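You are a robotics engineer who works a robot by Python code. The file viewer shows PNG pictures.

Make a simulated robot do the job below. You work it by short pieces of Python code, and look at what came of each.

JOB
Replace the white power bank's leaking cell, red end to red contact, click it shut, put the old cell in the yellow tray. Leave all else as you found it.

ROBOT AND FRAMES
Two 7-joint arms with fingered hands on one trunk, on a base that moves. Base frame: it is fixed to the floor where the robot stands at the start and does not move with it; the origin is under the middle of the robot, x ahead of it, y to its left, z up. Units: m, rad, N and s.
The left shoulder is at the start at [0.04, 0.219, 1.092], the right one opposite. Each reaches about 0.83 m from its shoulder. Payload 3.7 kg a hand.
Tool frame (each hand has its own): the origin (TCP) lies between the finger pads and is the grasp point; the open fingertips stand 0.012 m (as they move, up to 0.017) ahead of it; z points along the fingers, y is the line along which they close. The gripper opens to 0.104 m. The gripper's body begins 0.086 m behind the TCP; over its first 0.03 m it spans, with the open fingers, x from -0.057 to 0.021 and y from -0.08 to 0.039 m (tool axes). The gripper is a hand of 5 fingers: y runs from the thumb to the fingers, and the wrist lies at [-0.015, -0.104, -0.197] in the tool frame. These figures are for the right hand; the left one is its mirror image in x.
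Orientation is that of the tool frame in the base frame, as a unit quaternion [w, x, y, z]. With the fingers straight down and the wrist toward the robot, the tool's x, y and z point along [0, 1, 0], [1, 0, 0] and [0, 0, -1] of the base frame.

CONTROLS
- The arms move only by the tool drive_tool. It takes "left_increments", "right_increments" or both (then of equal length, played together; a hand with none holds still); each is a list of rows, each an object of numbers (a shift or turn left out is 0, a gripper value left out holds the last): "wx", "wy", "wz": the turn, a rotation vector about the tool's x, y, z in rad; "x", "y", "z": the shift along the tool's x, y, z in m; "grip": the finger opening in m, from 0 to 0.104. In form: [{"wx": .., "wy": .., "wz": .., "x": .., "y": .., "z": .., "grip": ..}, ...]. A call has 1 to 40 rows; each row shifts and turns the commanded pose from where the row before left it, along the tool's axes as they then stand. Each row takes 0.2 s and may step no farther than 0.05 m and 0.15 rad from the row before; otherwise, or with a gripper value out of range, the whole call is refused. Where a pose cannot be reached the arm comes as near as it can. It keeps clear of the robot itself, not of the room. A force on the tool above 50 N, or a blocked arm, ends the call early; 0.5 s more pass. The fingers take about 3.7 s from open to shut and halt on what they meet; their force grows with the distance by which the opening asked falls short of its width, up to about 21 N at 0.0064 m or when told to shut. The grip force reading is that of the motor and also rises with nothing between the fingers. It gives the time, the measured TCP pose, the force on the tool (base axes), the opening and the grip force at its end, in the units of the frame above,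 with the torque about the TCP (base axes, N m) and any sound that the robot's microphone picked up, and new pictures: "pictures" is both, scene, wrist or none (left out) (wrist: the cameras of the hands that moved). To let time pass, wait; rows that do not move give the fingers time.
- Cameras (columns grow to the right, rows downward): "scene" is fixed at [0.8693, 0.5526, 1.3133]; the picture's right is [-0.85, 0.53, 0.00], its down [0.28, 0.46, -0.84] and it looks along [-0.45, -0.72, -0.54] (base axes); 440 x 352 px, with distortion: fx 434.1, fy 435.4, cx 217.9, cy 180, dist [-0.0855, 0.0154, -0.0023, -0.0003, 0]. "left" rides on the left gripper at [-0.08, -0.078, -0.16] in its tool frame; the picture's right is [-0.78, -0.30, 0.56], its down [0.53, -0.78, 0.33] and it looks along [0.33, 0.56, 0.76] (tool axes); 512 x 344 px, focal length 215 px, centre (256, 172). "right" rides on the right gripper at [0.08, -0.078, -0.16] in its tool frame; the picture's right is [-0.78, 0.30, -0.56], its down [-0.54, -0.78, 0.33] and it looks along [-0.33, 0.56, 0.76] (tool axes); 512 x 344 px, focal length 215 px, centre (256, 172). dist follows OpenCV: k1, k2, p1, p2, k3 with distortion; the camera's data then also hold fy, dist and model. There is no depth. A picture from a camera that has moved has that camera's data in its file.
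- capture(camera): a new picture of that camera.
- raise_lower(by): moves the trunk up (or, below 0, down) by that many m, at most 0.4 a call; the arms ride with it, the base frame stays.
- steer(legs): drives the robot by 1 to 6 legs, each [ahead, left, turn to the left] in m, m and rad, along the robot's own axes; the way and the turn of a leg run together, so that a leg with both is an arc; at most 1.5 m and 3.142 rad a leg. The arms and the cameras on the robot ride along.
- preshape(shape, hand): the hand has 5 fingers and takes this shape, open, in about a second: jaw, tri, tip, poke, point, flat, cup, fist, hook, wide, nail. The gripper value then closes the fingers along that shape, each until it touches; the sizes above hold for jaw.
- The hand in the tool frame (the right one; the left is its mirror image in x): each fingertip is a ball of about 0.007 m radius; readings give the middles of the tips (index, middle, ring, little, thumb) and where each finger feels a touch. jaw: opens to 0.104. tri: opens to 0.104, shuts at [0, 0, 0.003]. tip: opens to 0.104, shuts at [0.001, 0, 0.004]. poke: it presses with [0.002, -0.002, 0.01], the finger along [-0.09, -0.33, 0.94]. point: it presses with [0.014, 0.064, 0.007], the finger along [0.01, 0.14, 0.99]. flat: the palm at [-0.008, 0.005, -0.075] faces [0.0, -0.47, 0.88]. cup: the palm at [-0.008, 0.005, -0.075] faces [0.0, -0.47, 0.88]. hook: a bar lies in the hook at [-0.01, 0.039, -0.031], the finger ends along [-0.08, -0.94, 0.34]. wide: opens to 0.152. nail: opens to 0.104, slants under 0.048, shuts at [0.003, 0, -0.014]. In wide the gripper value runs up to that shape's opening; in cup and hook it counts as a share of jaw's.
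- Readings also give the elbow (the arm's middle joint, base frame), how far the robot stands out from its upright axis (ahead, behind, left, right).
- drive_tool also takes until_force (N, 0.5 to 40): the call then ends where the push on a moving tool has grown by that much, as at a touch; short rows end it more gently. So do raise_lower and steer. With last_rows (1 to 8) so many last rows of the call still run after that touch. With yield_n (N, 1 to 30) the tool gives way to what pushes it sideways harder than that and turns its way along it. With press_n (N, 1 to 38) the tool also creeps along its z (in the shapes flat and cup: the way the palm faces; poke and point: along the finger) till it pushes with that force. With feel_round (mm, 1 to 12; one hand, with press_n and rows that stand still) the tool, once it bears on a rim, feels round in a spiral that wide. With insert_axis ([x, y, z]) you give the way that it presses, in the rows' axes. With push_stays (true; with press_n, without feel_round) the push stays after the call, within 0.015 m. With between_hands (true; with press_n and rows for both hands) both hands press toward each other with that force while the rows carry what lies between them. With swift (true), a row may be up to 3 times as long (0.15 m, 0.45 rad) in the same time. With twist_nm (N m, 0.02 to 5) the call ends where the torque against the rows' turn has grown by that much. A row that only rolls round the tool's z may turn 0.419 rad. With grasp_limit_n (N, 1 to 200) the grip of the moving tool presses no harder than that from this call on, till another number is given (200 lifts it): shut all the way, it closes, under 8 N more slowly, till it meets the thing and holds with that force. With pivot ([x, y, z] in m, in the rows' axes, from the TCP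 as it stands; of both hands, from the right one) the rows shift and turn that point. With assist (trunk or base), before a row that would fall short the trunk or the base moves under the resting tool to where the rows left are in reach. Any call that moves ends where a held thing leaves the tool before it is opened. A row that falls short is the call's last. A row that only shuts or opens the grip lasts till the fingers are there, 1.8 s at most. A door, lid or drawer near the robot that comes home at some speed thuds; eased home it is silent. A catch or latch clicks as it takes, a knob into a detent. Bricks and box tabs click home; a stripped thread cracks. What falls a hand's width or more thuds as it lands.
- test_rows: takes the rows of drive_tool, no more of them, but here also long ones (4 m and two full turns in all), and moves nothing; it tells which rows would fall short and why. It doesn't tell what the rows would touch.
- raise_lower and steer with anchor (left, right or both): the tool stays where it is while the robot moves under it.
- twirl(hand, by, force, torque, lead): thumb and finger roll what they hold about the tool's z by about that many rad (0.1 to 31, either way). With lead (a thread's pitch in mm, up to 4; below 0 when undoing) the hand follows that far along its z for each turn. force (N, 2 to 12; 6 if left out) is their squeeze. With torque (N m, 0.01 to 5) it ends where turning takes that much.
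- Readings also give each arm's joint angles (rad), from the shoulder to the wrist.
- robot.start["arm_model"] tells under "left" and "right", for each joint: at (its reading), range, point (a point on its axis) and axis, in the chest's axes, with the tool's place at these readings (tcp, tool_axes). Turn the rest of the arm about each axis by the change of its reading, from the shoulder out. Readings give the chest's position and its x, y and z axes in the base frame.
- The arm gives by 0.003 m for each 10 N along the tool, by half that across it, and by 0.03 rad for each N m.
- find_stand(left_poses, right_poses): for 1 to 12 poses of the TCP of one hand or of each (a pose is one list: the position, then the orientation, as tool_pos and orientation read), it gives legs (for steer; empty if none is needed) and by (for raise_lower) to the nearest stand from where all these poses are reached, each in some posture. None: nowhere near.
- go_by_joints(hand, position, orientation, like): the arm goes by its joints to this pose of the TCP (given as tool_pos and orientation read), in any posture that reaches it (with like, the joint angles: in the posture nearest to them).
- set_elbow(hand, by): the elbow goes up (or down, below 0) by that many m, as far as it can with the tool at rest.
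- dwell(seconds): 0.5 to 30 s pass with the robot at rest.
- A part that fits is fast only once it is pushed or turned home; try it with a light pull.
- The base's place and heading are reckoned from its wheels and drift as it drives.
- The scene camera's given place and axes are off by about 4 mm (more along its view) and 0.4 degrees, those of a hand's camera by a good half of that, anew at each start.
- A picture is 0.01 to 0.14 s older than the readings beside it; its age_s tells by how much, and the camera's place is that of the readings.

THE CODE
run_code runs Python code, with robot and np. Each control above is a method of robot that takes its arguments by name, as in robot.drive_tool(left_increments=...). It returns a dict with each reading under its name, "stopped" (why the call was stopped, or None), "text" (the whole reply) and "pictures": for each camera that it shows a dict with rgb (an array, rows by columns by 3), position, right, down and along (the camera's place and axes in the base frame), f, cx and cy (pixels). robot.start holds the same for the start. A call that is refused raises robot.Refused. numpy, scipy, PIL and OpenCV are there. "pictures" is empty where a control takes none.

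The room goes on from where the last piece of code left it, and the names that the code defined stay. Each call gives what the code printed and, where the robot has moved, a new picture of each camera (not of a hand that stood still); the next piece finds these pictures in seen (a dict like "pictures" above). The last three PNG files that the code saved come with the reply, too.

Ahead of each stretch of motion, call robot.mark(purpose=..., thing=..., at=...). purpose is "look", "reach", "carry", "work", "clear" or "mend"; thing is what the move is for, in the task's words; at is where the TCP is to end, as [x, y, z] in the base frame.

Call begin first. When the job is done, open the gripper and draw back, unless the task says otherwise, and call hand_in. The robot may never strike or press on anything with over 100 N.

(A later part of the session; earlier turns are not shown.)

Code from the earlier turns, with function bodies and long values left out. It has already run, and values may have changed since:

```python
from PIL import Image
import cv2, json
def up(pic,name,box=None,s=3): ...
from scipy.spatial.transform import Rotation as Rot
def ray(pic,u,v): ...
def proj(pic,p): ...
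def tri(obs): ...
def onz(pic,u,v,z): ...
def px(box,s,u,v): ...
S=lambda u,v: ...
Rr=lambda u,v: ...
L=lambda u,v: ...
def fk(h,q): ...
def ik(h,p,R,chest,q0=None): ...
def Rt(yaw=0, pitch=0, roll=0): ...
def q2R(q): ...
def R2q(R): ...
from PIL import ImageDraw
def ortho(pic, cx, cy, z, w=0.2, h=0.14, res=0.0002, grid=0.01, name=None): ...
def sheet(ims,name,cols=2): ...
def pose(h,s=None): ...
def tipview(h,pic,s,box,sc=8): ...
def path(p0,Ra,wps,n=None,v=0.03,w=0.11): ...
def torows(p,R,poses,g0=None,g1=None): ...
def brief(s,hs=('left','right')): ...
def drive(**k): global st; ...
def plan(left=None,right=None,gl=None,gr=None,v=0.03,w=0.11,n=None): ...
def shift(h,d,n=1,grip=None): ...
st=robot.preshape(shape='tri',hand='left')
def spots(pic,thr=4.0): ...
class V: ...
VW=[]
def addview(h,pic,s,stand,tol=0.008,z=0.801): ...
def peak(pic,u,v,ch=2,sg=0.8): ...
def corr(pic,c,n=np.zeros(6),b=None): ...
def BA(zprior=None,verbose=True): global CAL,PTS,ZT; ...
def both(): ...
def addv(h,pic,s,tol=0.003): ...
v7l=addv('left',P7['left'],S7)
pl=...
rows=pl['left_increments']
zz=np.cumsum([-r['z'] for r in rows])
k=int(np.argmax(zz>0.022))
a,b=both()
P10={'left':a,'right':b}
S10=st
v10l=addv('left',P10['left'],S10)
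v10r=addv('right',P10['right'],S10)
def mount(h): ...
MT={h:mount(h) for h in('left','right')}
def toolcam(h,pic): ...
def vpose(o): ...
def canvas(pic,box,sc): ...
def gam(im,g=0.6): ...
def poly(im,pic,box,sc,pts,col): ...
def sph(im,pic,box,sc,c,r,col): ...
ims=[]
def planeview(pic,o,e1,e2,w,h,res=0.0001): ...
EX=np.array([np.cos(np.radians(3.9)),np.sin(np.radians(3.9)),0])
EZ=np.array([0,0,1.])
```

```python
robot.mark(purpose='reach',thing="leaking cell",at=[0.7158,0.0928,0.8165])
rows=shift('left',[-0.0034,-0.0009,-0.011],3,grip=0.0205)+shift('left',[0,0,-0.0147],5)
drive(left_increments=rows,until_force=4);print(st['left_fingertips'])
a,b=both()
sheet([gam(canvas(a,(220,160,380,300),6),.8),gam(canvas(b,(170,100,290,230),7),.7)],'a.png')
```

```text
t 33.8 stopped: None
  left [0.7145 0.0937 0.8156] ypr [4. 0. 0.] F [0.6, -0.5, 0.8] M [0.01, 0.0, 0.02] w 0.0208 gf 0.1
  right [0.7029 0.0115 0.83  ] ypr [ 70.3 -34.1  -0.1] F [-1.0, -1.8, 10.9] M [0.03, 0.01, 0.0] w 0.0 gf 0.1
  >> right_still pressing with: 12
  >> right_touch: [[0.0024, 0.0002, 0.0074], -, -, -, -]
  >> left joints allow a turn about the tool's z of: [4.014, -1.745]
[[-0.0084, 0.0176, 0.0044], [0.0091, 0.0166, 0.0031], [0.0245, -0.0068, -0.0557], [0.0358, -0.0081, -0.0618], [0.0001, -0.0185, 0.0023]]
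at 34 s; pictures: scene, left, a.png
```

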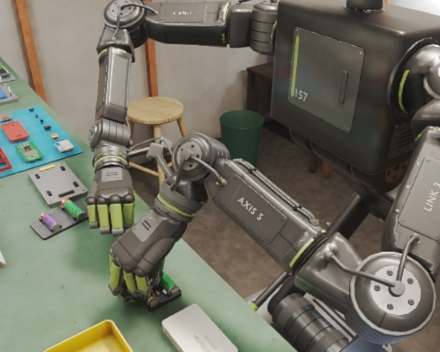

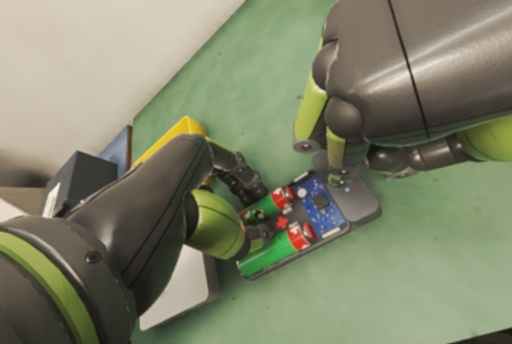

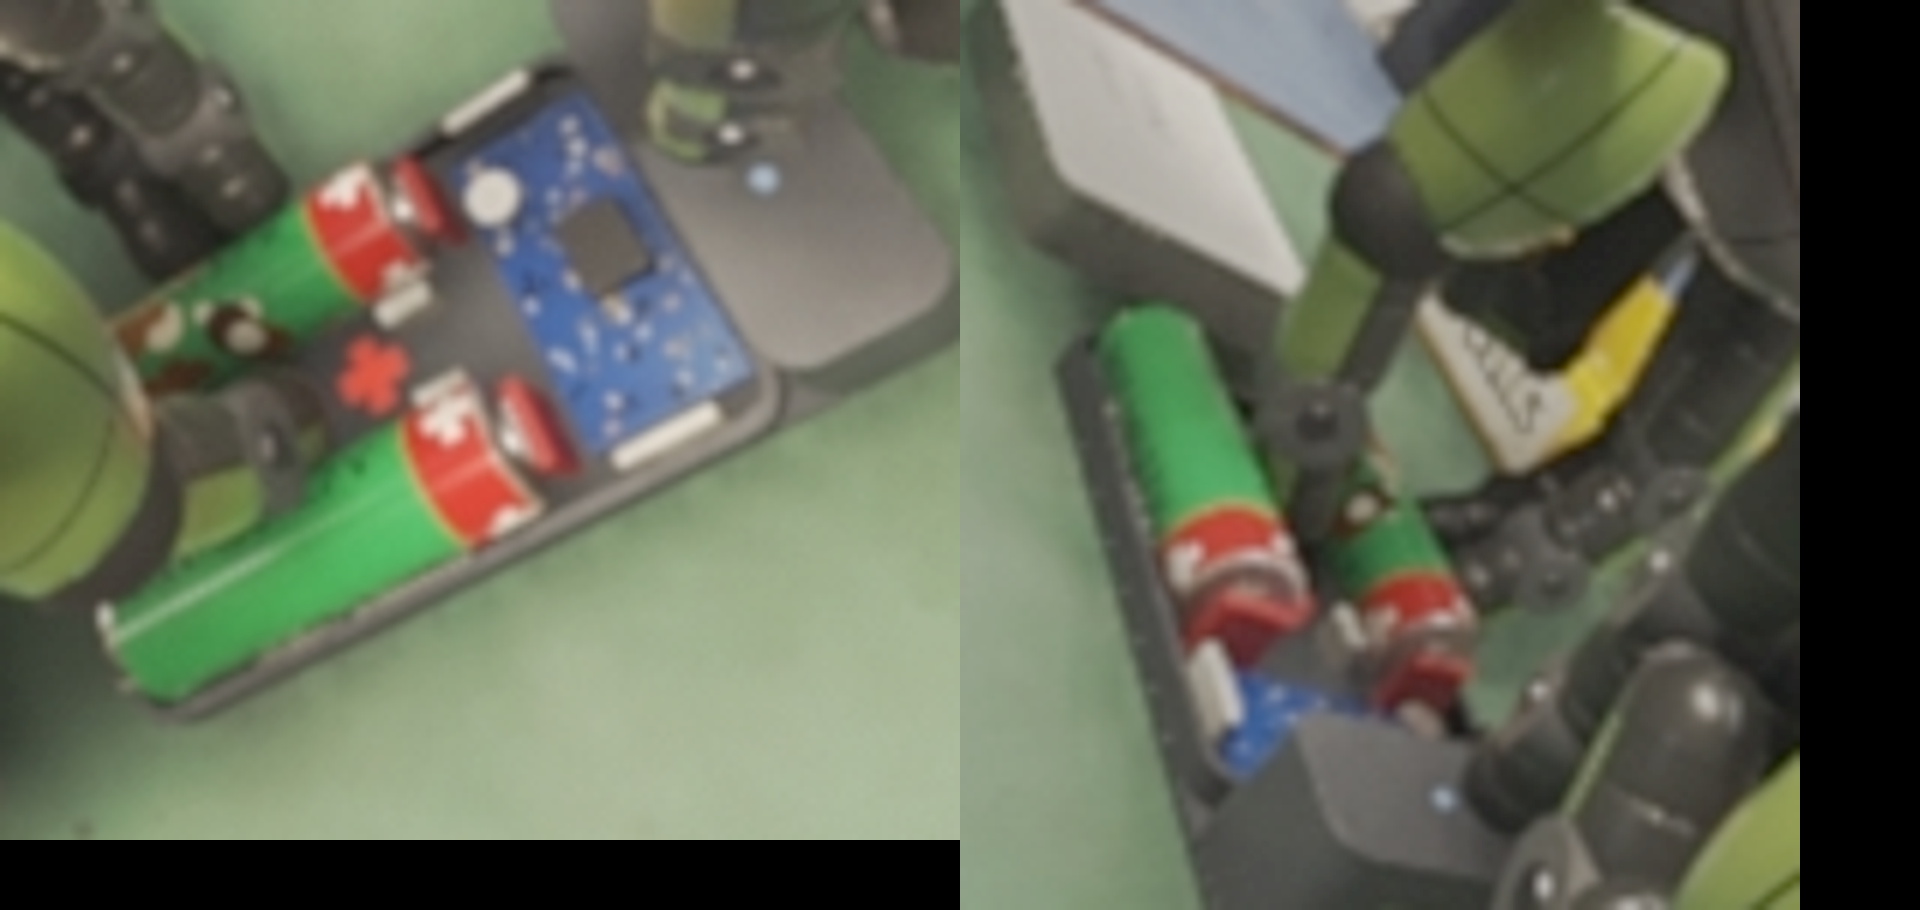

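```python
P11={'left':a,'right':b};S11=st
robot.mark(purpose='work',thing="leaking cell (pull it out of its bay)",at=[0.715,0.093,0.826])
ax=[float(x) for x in pose('right')[1].T@np.array([0,0,-1.])]
drive(right_increments=[{}]*2,press_n=20,push_stays=True,insert_axis=ax)
drive(left_increments=[{'grip':0.0},{}],grasp_limit_n=14);print(st['left_fingertips']);S12=st
drive(left_increments=[{'z':-0.001}]*9+[{},{}],until_force=14);print(st['left_fingertips'])
a,b=both()
sheet([gam(canvas(a,(220,160,380,300),6),.8),gam(canvas(b,(170,100,290,230),7),.7)],'a.png')
```

```text
t 34.5 stopped: None
  left [0.714  0.0938 0.8161] ypr [4. 0. 0.] F [1.2, 0.8, 0.0] M [0.01, 0.0, -0.01] w 0.0206 gf 0.0
  right [0.7027 0.0121 0.8296] ypr [ 70.4 -34.5  -0.1] F [-2.4, -3.4, 18.8] M [0.04, 0.08, 0.01] w 0.0 gf 0.0
  >> left_mean force: [0.98, 0.24, 0.56]
  >> left_touch: [[-0.0094, 0.012, 0.0082], [0.009, 0.012, 0.0077], -, -, [0.0002, -0.0281, -0.0008]]
  >> right_mean force: [-1.68, -3.32, 15.45]
  >> right_still pressing with: 20
  >> right_touch: [[0.0016, 0.0006, 0.0072], -, -, -, -]
  >> right joints allow a turn about the tool's z of: [0.175, -1.222]
t 36.0 stopped: None
  left [0.7149 0.0926 0.8176] ypr [ 4.  -0.2  0.1] F [2.5, 0.7, 3.3] M [0.01, -0.04, 0.02] w 0.0152 gf 10.1
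  right [0.7025 0.0119 0.8294] ypr [ 70.4 -34.8  -0.3] F [-2.5, -4.5, 20.0] M [0.09, -0.02, 0.03] w 0.0 gf 0.0
  >> left_mean force: [1.96, 0.28, 1.88]
  >> left_touch: [[-0.0076, 0.0107, 0.0043], [0.0097, 0.0104, 0.0085], -, -, [0.0, -0.0074, 0.0033]]
  >> right_mean force: [-1.73, -3.5, 19.09]
  >> right_still pressing with: 20
  >> right_touch: [[0.0019, 0.0007, 0.0068], -, -, -, -]
  >> left joints allow a turn about the tool's z of: [4.014, -1.745]
  >> heard: pop
[[-0.0076, 0.0158, 0.0043], [0.0081, 0.0145, 0.0036], [0.0249, -0.0058, -0.0606], [0.0359, -0.0066, -0.0673], [0.0003, -0.0128, 0.0015]]
t 38.4 stopped: None
  left [0.7127 0.0933 0.8251] ypr [ 4.  -0.1 -0.1] F [-0.2, 0.8, -1.5] M [0.03, 0.01, 0.02] w 0.0133 gf 14.0
  right [0.7025 0.012  0.8295] ypr [ 70.4 -34.8  -0.3] F [-1.3, -3.4, 19.4] M [0.1, 0.01, 0.04] w 0.0 gf 0.1
  >> left_mean force: [-0.44, -0.07, -0.54]
  >> left_touch: [[-0.0087, 0.0104, 0.0041], [0.0093, 0.0095, 0.0047], -, -, [-0.0003, -0.0077, 0.0028]]
  >> right_mean force: [-1.8, -3.32, 19.94]
  >> right_still pressing with: 20
  >> right_touch: [[0.0025, 0.0006, 0.0073], -, -, -, -]
  >> left joints allow a turn about the tool's z of: [4.014, -1.745]
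[[-0.0093, 0.015, 0.0038], [0.0091, 0.0139, 0.0055], [0.0251, -0.0034, -0.0658], [0.0374, -0.006, -0.07], [-0.0011, -0.0136, 0.0019]]
at 38 s; pictures: scene, left, a.png
```

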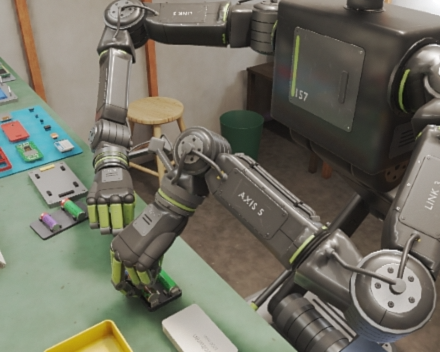

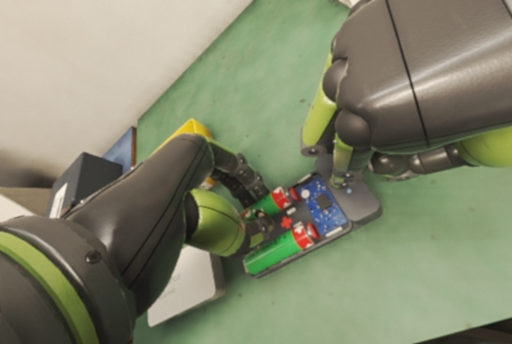

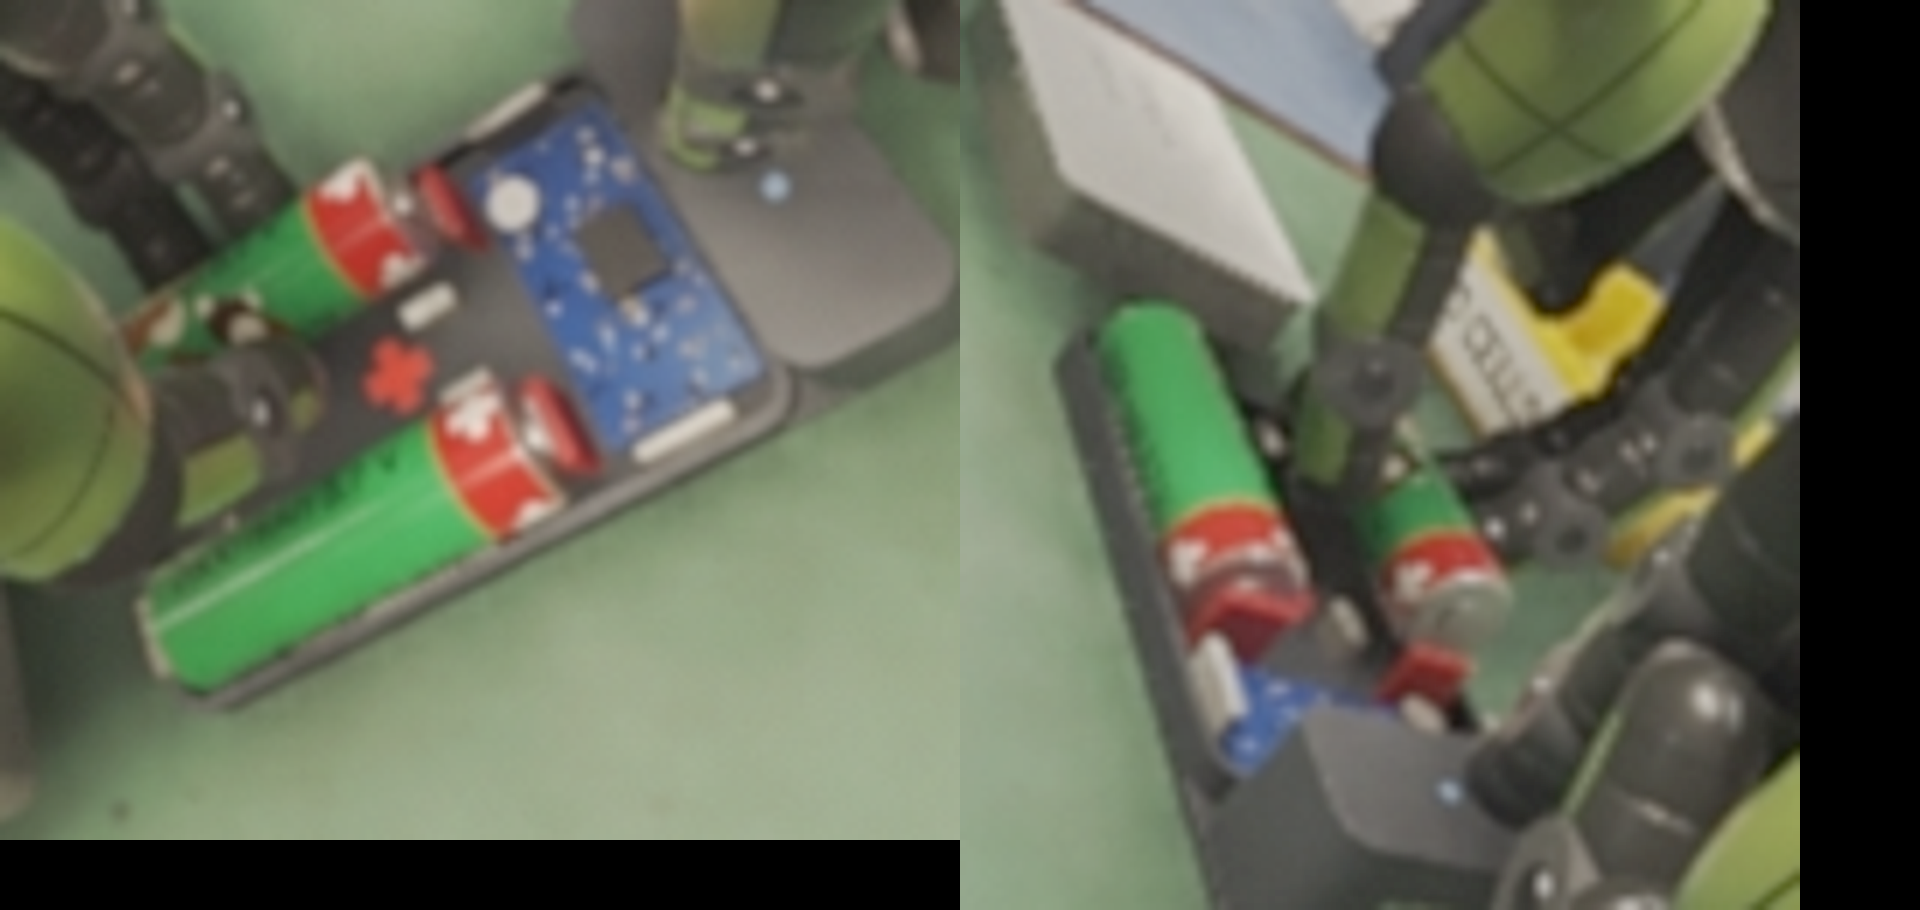

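```python
P13={'left':a,'right':b};S13=st
p,R=pose('left')
i1=gam(planeview(corr(b,CAL['right']),p+R@np.array([-0.009,0,0]),EX,EZ,0.14,0.1,res=0.0002))
sheet([ortho(o.pc,0.828,0.21,0.832,w=0.16,h=0.12,res=0.00025) for o in (VW[0],VW[2],v7l)]+[i1],'a.png')
sheet([ortho(o.pc,0.765,-0.16,0.813,w=0.12,h=0.13,res=0.0002) for o in (VW[1],VW[3],VW[6])],'b.png',3)
```

```text
at 38 s; pictures: a.png, b.png
```

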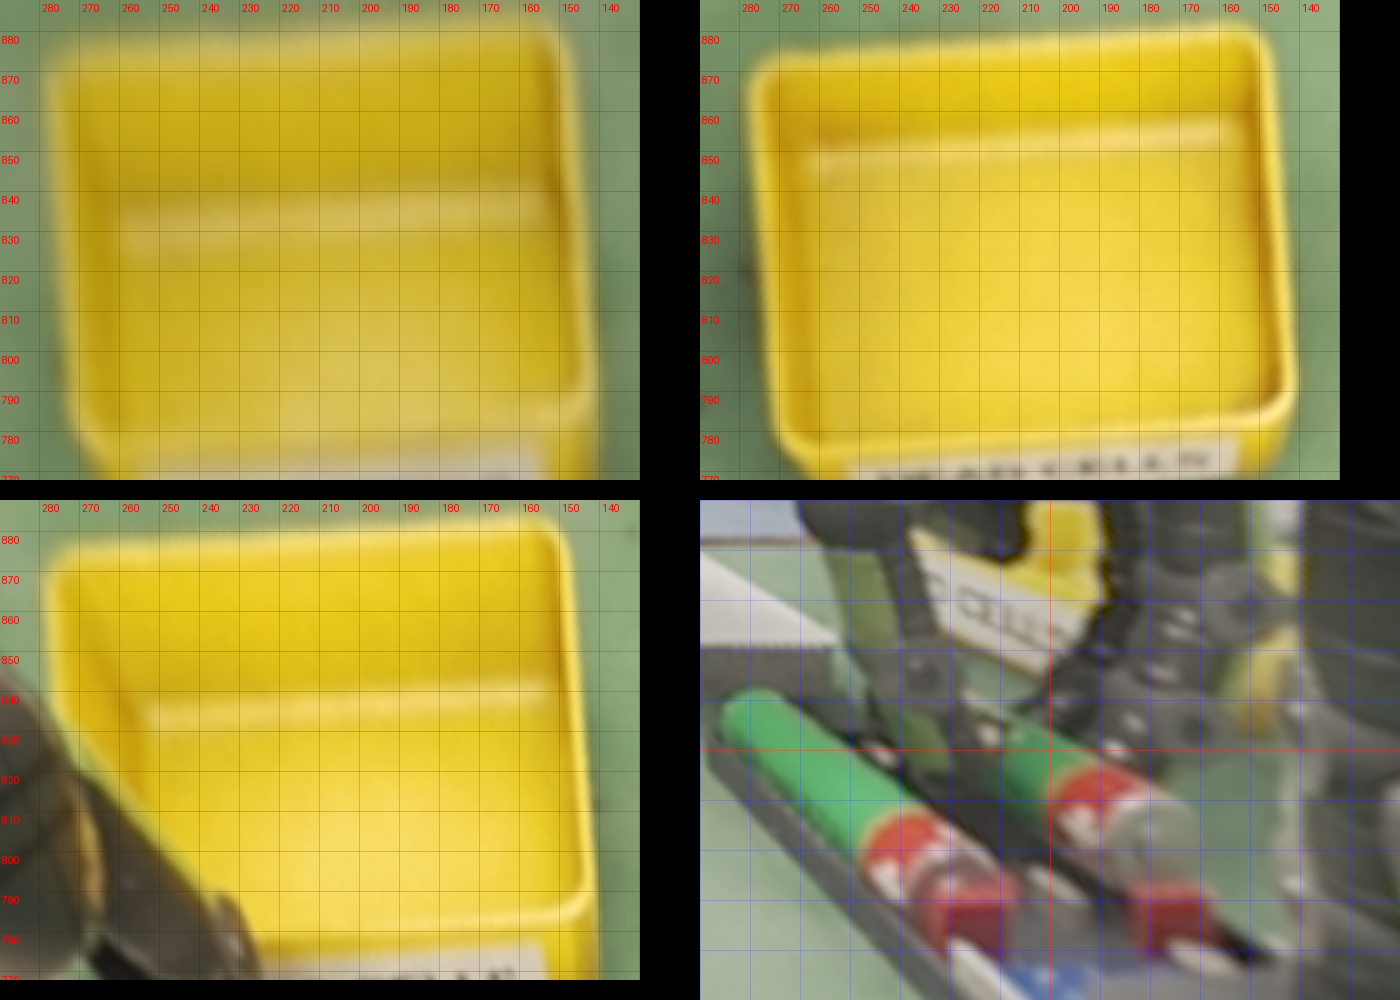

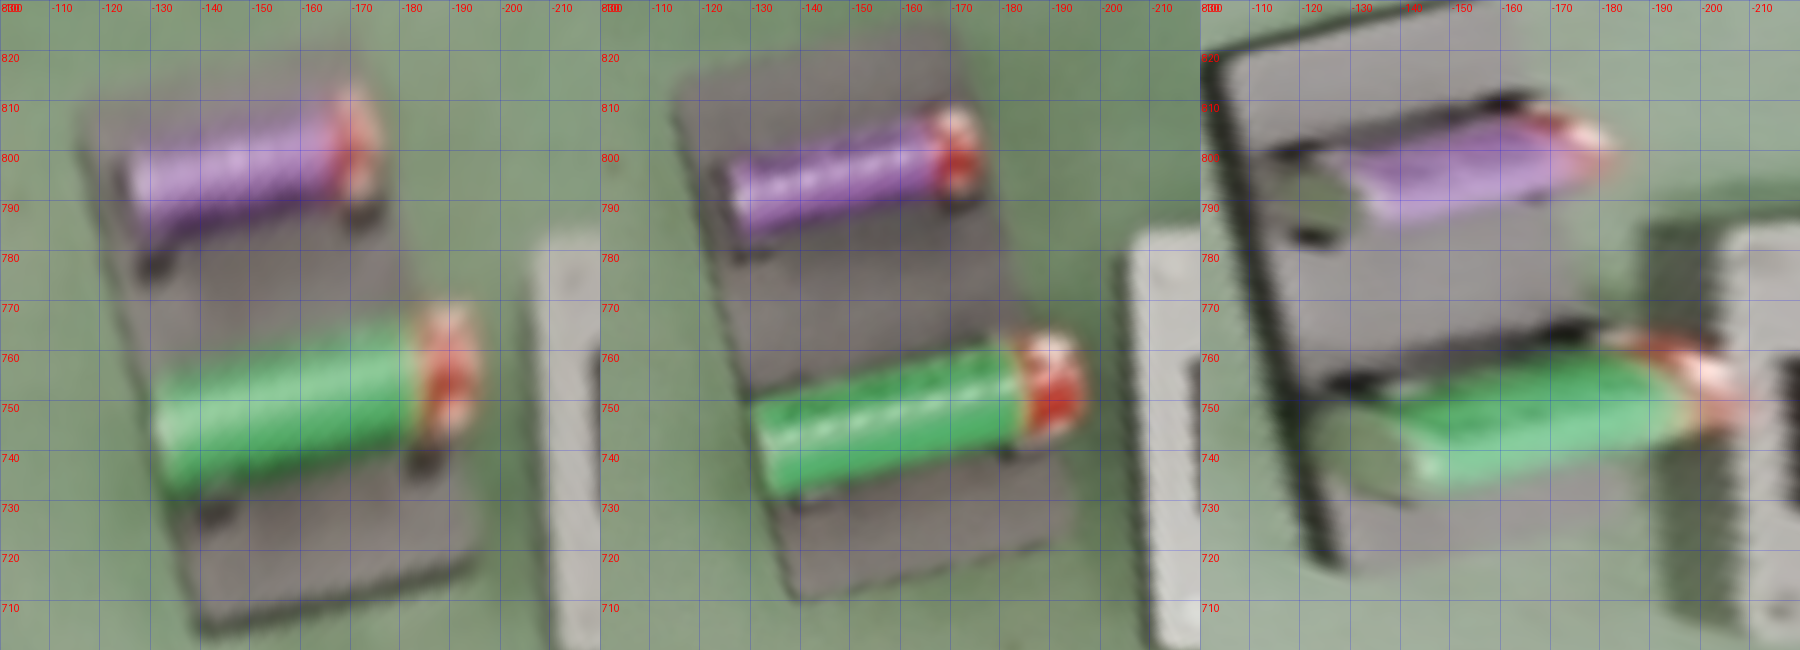

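```python
pl_,Rl=pose('left');pr_,Rr_=pose('right')
RG=Rt(12.5,-6)
pl=plan(left=[(pl_+[0,0,0.025],Rt(3.9)),([0.765,0.16,0.875],Rt(-22)),([0.825,0.212,0.862],Rt(-55)),([0.826,0.212,0.848],Rt(-55))],
        right=[(pr_+[0,-0.003,0.02],Rr_),([0.72,-0.06,0.885],Rt(48,-18)),([0.7465,-0.1635,0.895],RG)],v=0.02)
print(len(pl['left_increments']),robot.test_rows(**pl)['text']);print(st['right_joint angles'],st['left_joint angles'])
```

```text
16 every row is in reach
left fingertips at the last pose, as now bent (base frame): [[0.828, 0.195, 0.843], [0.842, 0.206, 0.842], [0.845, 0.23, 0.912], [0.853, 0.238, 0.917], [0.818, 0.222, 0.845]]
right fingertips at the last pose, as now bent (base frame): [[0.75, -0.16, 0.881], [0.741, -0.173, 0.931], [0.741, -0.189, 0.939], [0.742, -0.201, 0.946], [0.739, -0.158, 0.925]]
[1.604, 0.756, -2.162, 1.796, -2.274, -0.279, -2.625] [1.011, 0.426, -1.164, 1.944, 0.49, -1.723, 1.265]
at 38 s; pictures: scene
```

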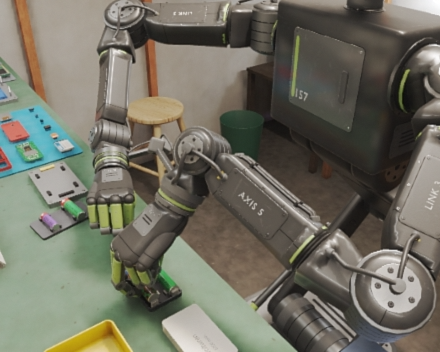

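```python
robot.mark(purpose='carry',thing="old cell to the yellow tray",at=[0.826,0.212,0.816])
drive(**pl)
a,b=both();P14={'left':a,'right':b};S14=st
ortho(corr(a,CAL['left']),0.70,0.085,0.8123,w=0.115,h=0.08,res=0.000125,name='a.png')
```

```text
t 42.7 stopped: None
  left [0.8271 0.2103 0.8472] ypr [-54.7  -0.3  -0.2] F [0.0, -0.3, -0.5] M [0.02, 0.0, 0.01] w 0.0126 gf 14.2
  right [ 0.7494 -0.1626  0.8826] ypr [12.4 -5.  -0.7] F [0.6, -0.3, -0.5] M [-0.04, -0.02, 0.01] w 0.0 gf 0.2
  >> left_touch: [[-0.0083, 0.0094, 0.0032], [0.0093, 0.0089, 0.0045], -, -, [0.0001, -0.0094, 0.0024]]
  >> left joints allow a turn about the tool's z of: [0.873, -2.967]
  >> right joints allow a turn about the tool's z of: [5.585, -0.524]
at 43 s; pictures: scene, right, left, a.png
```

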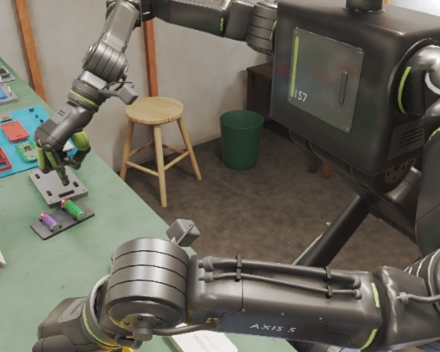

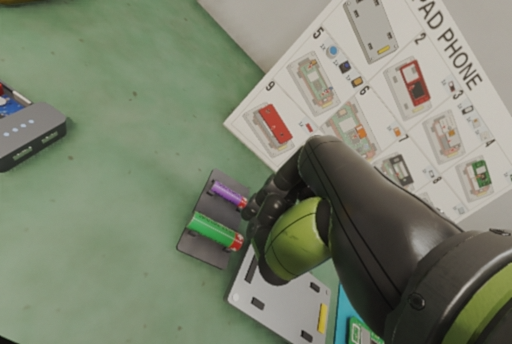

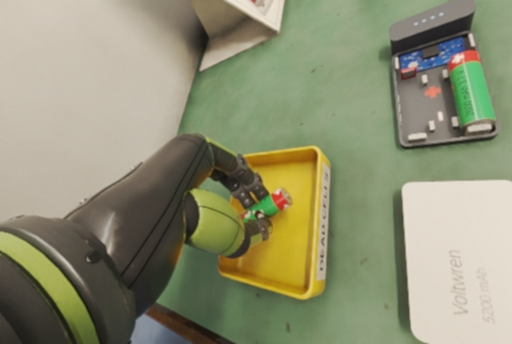

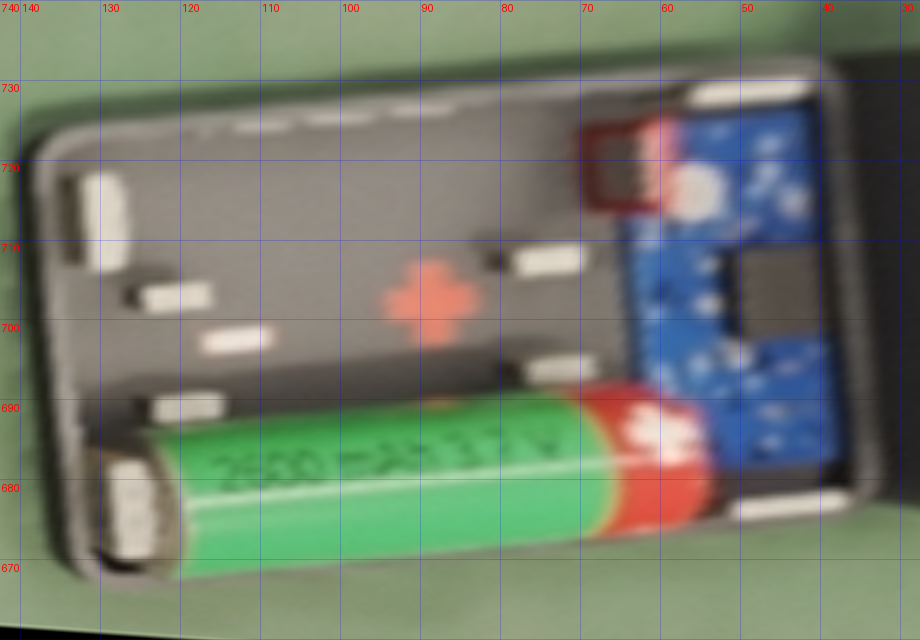

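```python
drive(left_increments=shift('left',[-0.001,0.001,-0.025],5)+[{'z':0.002}]*2+[{'z':0.001}]*3,until_force=2.5)
a,b=both();P15={'left':a,'right':b};S15=st
up(a,'l.png',(170,110,370,320),5)
```

```text
t 45.4 stopped: stopped in row 10 (left hand): the force on the tool changed by as much as was asked; the commanded pose now lies on the row's line, as far along as the tool got
  left [0.8259 0.2135 0.8184] ypr [-54.7  -0.3  -0.2] F [0.0, 0.5, 0.6] M [0.0, -0.03, 0.03] w 0.0126 gf 13.8
  right [ 0.7493 -0.1626  0.8826] ypr [12.4 -5.  -0.7] F [0.2, 0.1, 0.4] M [-0.01, 0.02, -0.01] w 0.0 gf 0.0
  >> left_touch: [[-0.0081, 0.0085, 0.0042], [0.0089, 0.0089, 0.0039], -, -, [-0.0005, -0.009, 0.0029]]
  >> left joints allow a turn about the tool's z of: [0.873, -2.967]
  >> stopped in row 10 (left hand): the force on the tool changed by as much as was asked; the commanded pose now lies on the row's line, as far along as the tool got
at 45 s; pictures: scene, left, l.png
```

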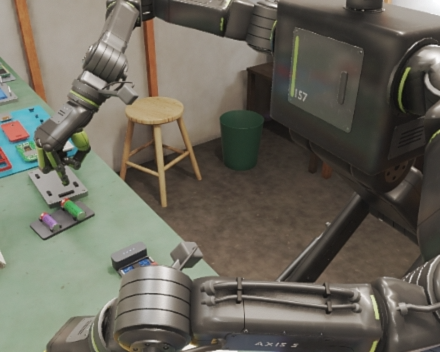

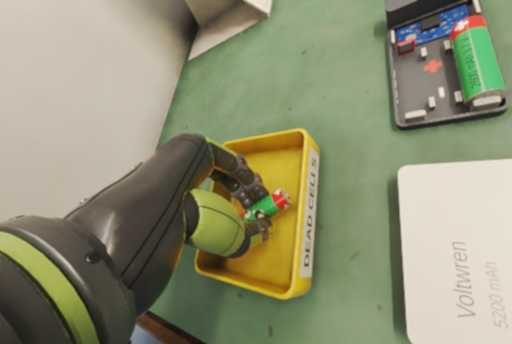

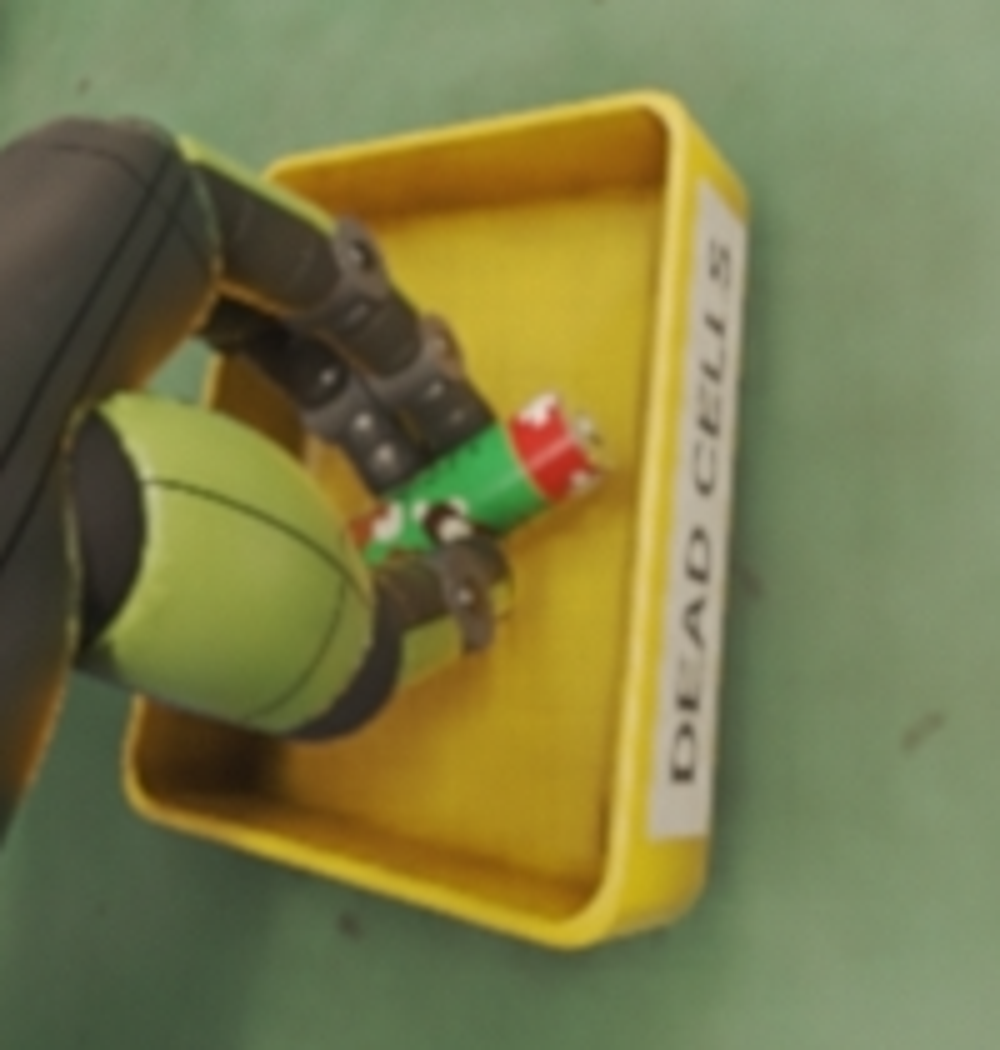

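```python
v14l=addv('left',P14['left'],S14);v14r=addv('right',P14['right'],S14);v15l=addv('left',P15['left'],S15)
BA(zprior={'ledm':0.8238})
def cyl(im,pic,box,sc,c,ax,col,r=0.009,Ls=(-0.0325,-0.0205,0.0325)):
    ax=np.array(ax,float);c=np.array(c,float);e=np.cross(ax,[0,0.01,1]);e/=np.linalg.norm(e);f=np.cross(ax,e);t=np.linspace(0,2*np.pi,40)[:,None]
    for l in Ls: poly(im,pic,box,sc,c+ax*l+r*(np.cos(t)*e+np.sin(t)*f),col)
    d=pic['position']-c;d-=ax*(d@ax);D=np.linalg.norm(d);d/=D;n=np.cross(ax,d)
    for s in(1,-1):
        o=r*(d*r/D+s*n*np.sqrt(1-(r/D)**2));poly(im,pic,box,sc,[c+o+ax*Ls[0],c+o+ax*Ls[-1]],col)
def ay(deg): return np.array([-np.sin(np.radians(deg)),np.cos(np.radians(deg)),0])
def around(pic,c,r): 
    u,v=proj(pic,c)[0];return (int(u-r),int(v-r),int(u-r)+2*r,int(v-r)+2*r)
cg=np.array([0.7465,-0.1630,0.8148]);ims=[]
for o in(VW[1],VW[3],VW[6],v14r):
    box=around(o.pc,cg,36);im=canvas(o.pic,box,9);cyl(im,o.pc,box,9,cg,ay(12.5),'blue');ims.append(im)
sheet(ims,'a.png')
ortho(v14r.pc,0.765,-0.16,0.8148,w=0.12,h=0.11,res=0.000125,name='b.png')
```

```text
cal [[ 2.   0.8 -5.1  0.5  2.4 -0. ]
 [ 0.8 -2.2  1.6 -3.4  3.4  2.1]
 [-1.1  2.   0.5 -3.6  5.9  3.2]] sd [[0.6 0.5 0.6 1.2 1.4 1.5]
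 [0.7 0.5 0.6 1.5 1.5 1.2]
 [2.5 2.6 2.3 3.2 3.3 3.8]] drift [-2.8 -2.1  2.4] z 0.7998 0.0007
[('left', 5, 0.15), ('right', 7, 0.15), ('left', 16, 0.14), ('right', 20, 0.1), ('left', 16, 0.19), ('right', 15, 0.12), ('scene', 6, 0.11), ('left', 9, 0.14), ('right', 5, 0.09), ('left', 12, 0.13), ('left', 8, 0.12), ('right', 7, 0.2), ('left', 7, 0.14), ('left', 13, 0.12), ('right', 5, 0.12), ('left', 7, 0.13), ('right', 12, 0.09), ('left', 6, 0.1)]
{'led0': (array([0.694 , 0.0148, 0.8239]), array([0.0004, 0.0004, 0.0008])), 'led0b': (array([0.6943, 0.0152, 0.8241]), array([0.0005, 0.0005, 0.0008])), 'led1': (array([0.7001, 0.0153, 0.8239]), array([0.0005, 0.0005, 0.001 ])), 'led2': (array([0.706 , 0.0156, 0.8241]), array([0.0005, 0.0005, 0.001 ])), 'led3': (array([0.7119, 0.0161, 0.8241]), array([0.0005, 0.0005, 0.001 ])), 'ledm': (array([0.703 , 0.0155, 0.8238]), array([0.0005, 0.0004, 0.0006]))}
at 45 s; pictures: a.png, b.png
```

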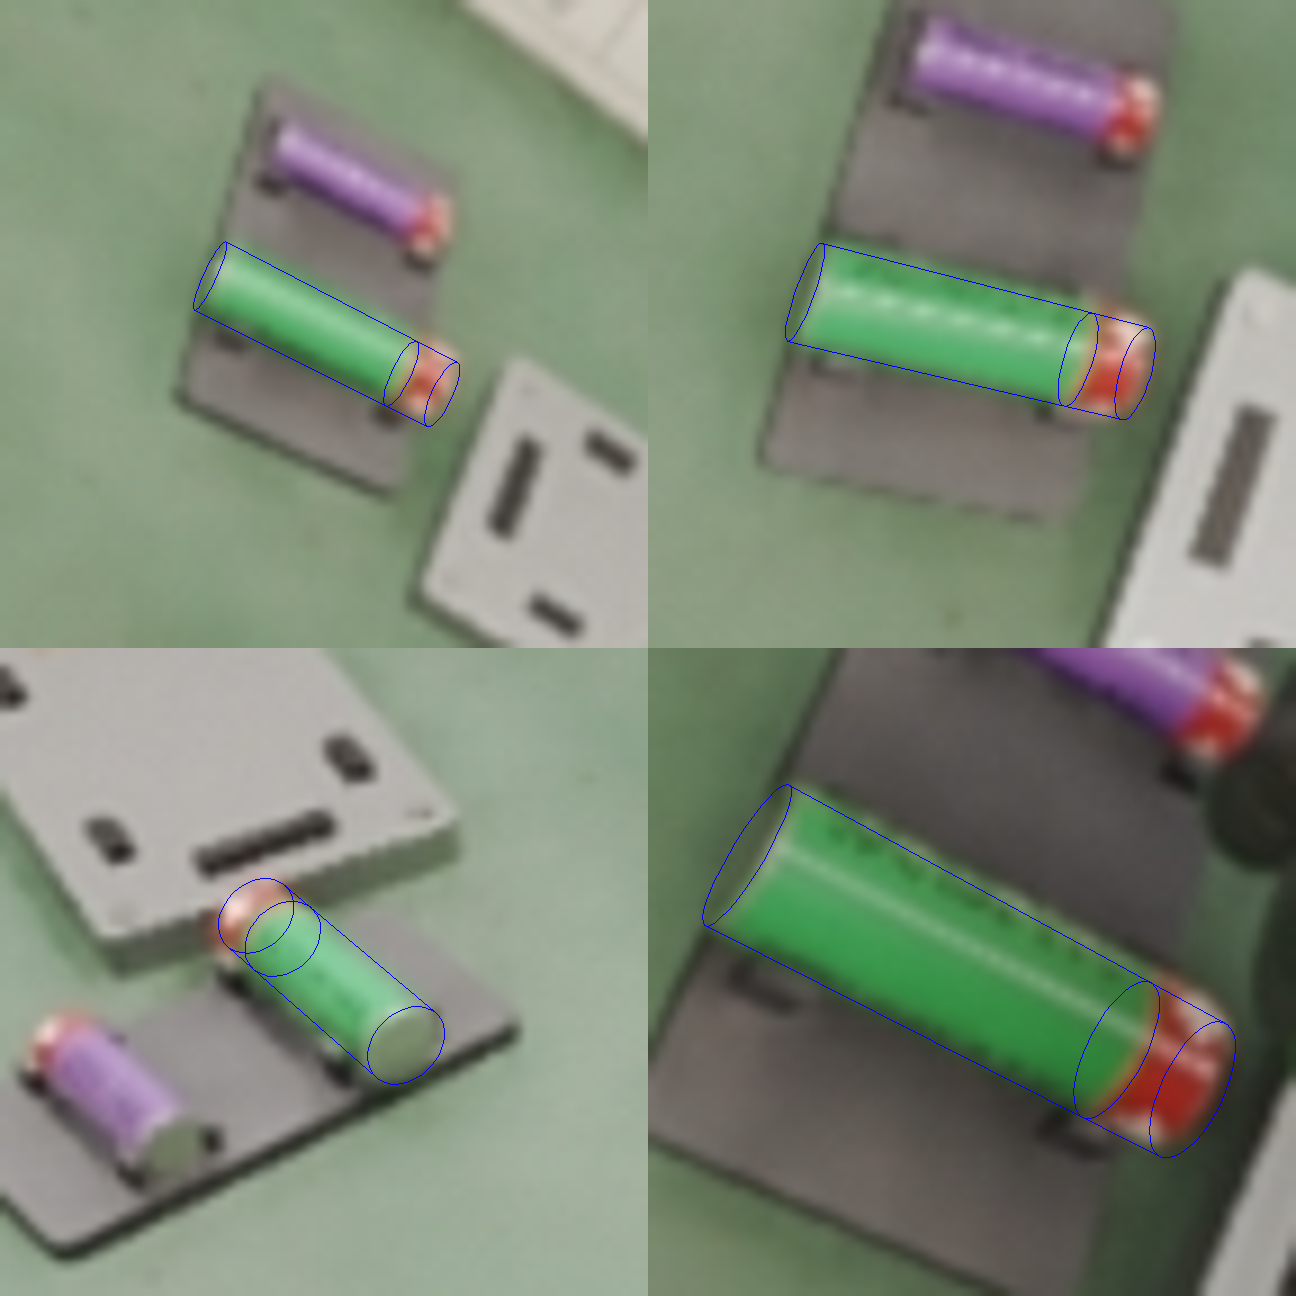

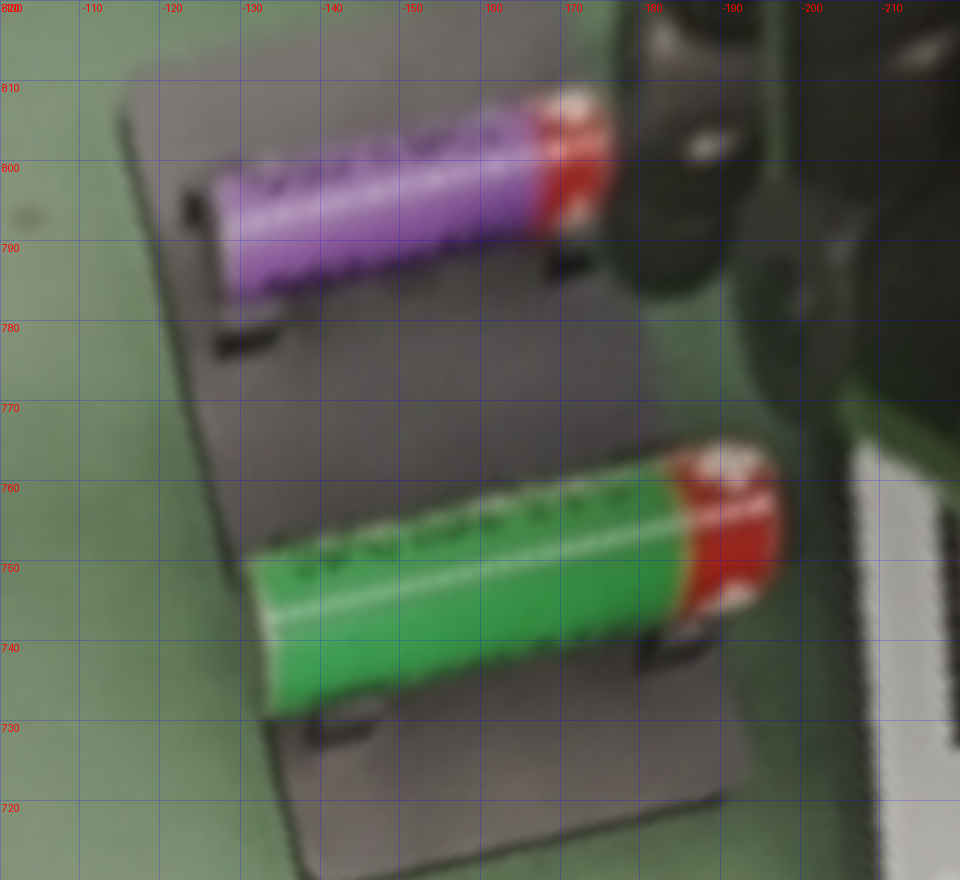

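```python
cg=np.array([0.7472,-0.1630,0.8146]);RG=Rt(13.0,-5)
robot.mark(purpose='clear',thing="old cell in the yellow tray",at=[0.826,0.2135,0.87])
drive(left_increments=[{'grip':0.026}]+[{'z':-d} for d in(0.005,0.01,0.015,0.014,0.008)])
tg=cg-RG@np.array([0,0,0.0055])
robot.mark(purpose='reach',thing="new green cell",at=list(tg))
st=robot.preshape(shape='tri',hand='right');print(st['right_gripper_width'])
drive(**plan(right=[(tg+[0,0,0.02],RG)],gr=0.025,n=13));print(st['right_fingertips'])
a,b=both();P16={'left':a,'right':b};S16=st
v16r=addv('right',b,st);v16l=addv('left',a,st);BA(zprior={'ledm':0.8238},verbose=False);print(vpose(v16r)[0])
def tipsov(o,h,s,box,sc=8):
    im=gam(canvas(o.pic,box,sc),.75)
    for (p,R),col in((vpose(o),'red'),(pose(h,s),'cyan')):
        for i in(0,1,4): sph(im,o.pc,box,sc,p+R@np.array(s[h+'_fingertips'][i]),0.0068,col)
    return im
box=(180,150,310,280);im=tipsov(v16r,'right',st,box);cyl(im,v16r.pc,box,8,cg,ay(13),'blue');im.save('a.png')
```

```text
t 47.6 stopped: None
  left [0.8255 0.2136 0.8708] ypr [-54.6  -0.3  -0.2] F [-0.2, 0.3, -0.1] M [0.01, 0.0, -0.02] w 0.0272 gf 0.1
  right [ 0.7493 -0.1626  0.8826] ypr [12.4 -5.  -0.7] F [0.0, -0.8, 0.0] M [0.0, 0.0, 0.0] w 0.0 gf 0.1
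  >> left joints allow a turn about the tool's z of: [0.873, -2.967]
0.0963
t 51.7 stopped: None
  left [0.8248 0.2128 0.8691] ypr [-54.7  -0.3  -0.2] F [0.5, 0.5, 0.0] M [-0.03, 0.0, 0.01] w 0.0272 gf 0.0
  right [ 0.746  -0.1615  0.8404] ypr [12.8 -4.9  0.1] F [1.2, -0.4, -0.6] M [-0.03, 0.01, -0.04] w 0.0235 gf 0.1
  >> right joints allow a turn about the tool's z of: [5.585, -0.349]
[[0.009, 0.019, 0.0043], [-0.0093, 0.0194, 0.0045], [-0.0252, -0.007, -0.0561], [-0.0354, -0.0079, -0.0618], [0.0003, -0.0199, 0.0035]]
[ 0.74637951 -0.16088401  0.84006108]
at 52 s; pictures: scene, right, left, a.png
```

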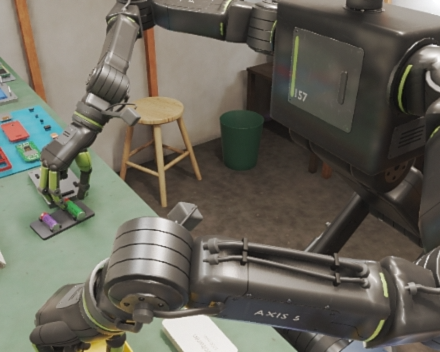

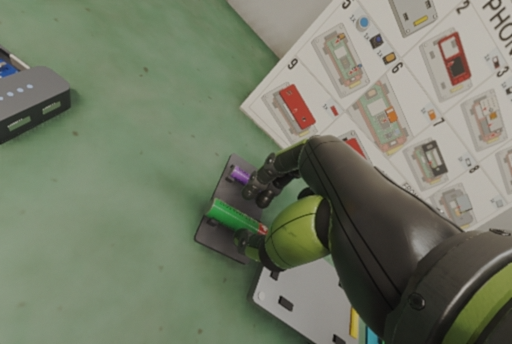

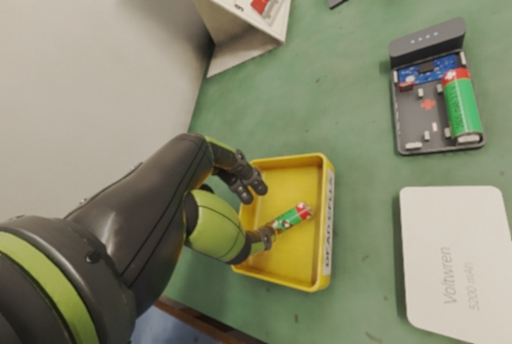

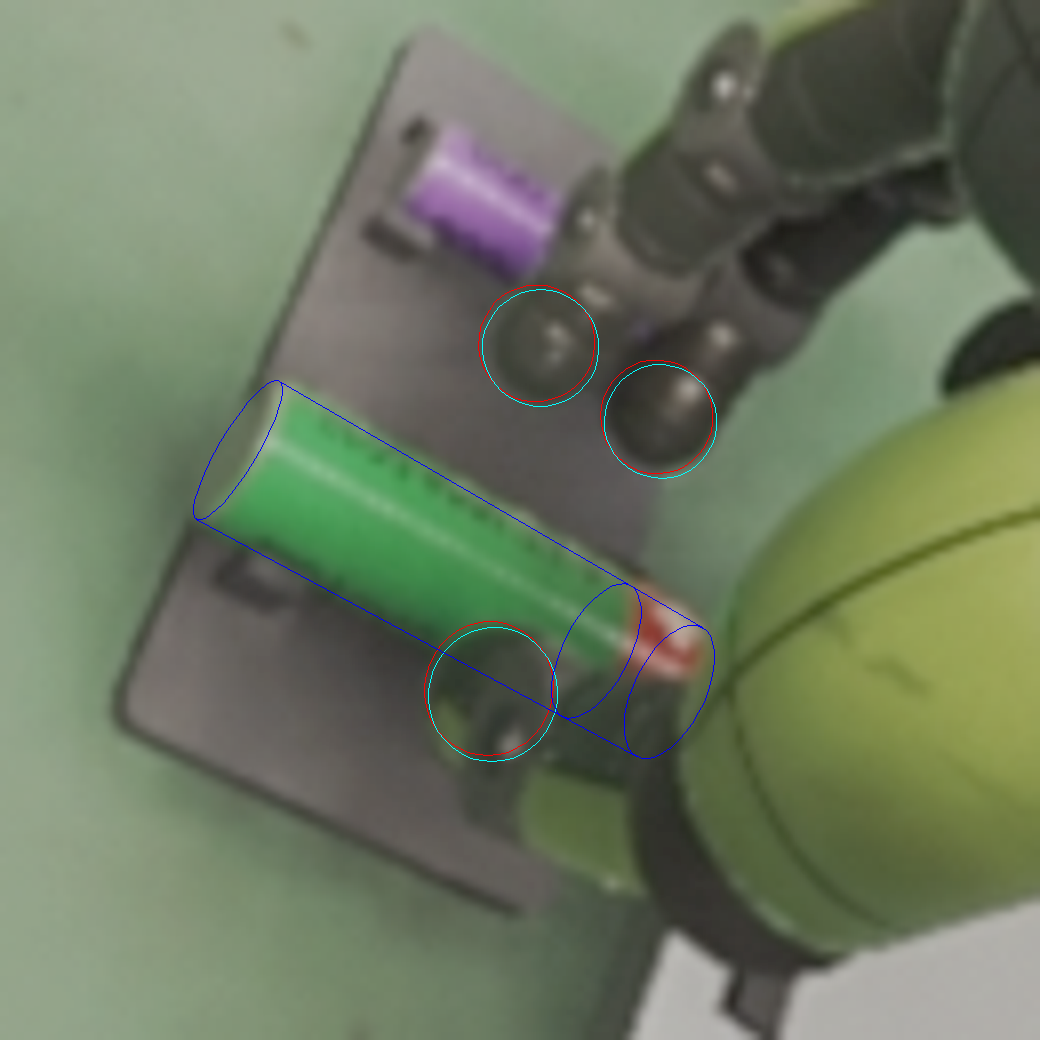

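```python
rows=shift('right',[0.0005,-0.0018,-0.010],2)+shift('right',[0,0,-0.0102],3)
drive(right_increments=rows,until_force=4)
if st['stopped'] is None:
    drive(right_increments=[{'grip':0.0},{},{}],grasp_limit_n=11)
print(st['right_fingertips'])
a,b=both();P17={'left':a,'right':b};S17=st
tc=toolcam('right',b);box=(185,150,305,270);im=gam(canvas(b,box,8),.75)
cyl(im,tc,box,8,[0,0,0.0055],[1,0,0],'blue');im.save('a.png')
```

```text
t 53.1 stopped: None
  left [0.8247 0.2128 0.8692] ypr [-54.7  -0.3  -0.2] F [0.1, -0.8, -0.3] M [-0.02, -0.02, 0.0] w 0.0272 gf 0.0
  right [ 0.7471 -0.1666  0.8197] ypr [12.8 -4.9  0.1] F [-0.7, -0.4, 1.0] M [-0.01, 0.05, 0.0] w 0.0236 gf 0.0
  >> right_touch: [-, -, -, -, [0.0024, -0.0239, 0.012]]
  >> right joints allow a turn about the tool's z of: [5.585, -0.349]
t 54.7 stopped: None
  left [0.8247 0.2129 0.8691] ypr [-54.7  -0.3  -0.2] F [0.8, 0.3, -0.4] M [0.02, -0.01, 0.0] w 0.0272 gf 0.2
  right [ 0.7469 -0.1664  0.8193] ypr [12.8 -4.9  0.1] F [0.5, 1.4, 2.0] M [0.0, -0.01, -0.05] w 0.0109 gf 11.2
  >> left_mean force: [-0.09, 0.05, -0.13]
  >> right_mean force: [0.54, -0.03, 2.05]
  >> right_touch: [[0.0092, 0.0085, 0.0049], [-0.0097, 0.009, 0.0036], -, -, [0.0001, -0.0101, 0.0042]]
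  >> right joints allow a turn about the tool's z of: [5.585, -0.349]
[[0.0092, 0.0127, 0.0047], [-0.0088, 0.0141, 0.0045], [-0.0251, -0.0076, -0.0618], [-0.0358, -0.0069, -0.0685], [0.0, -0.0145, 0.0033]]
at 55 s; pictures: scene, right, a.png
```

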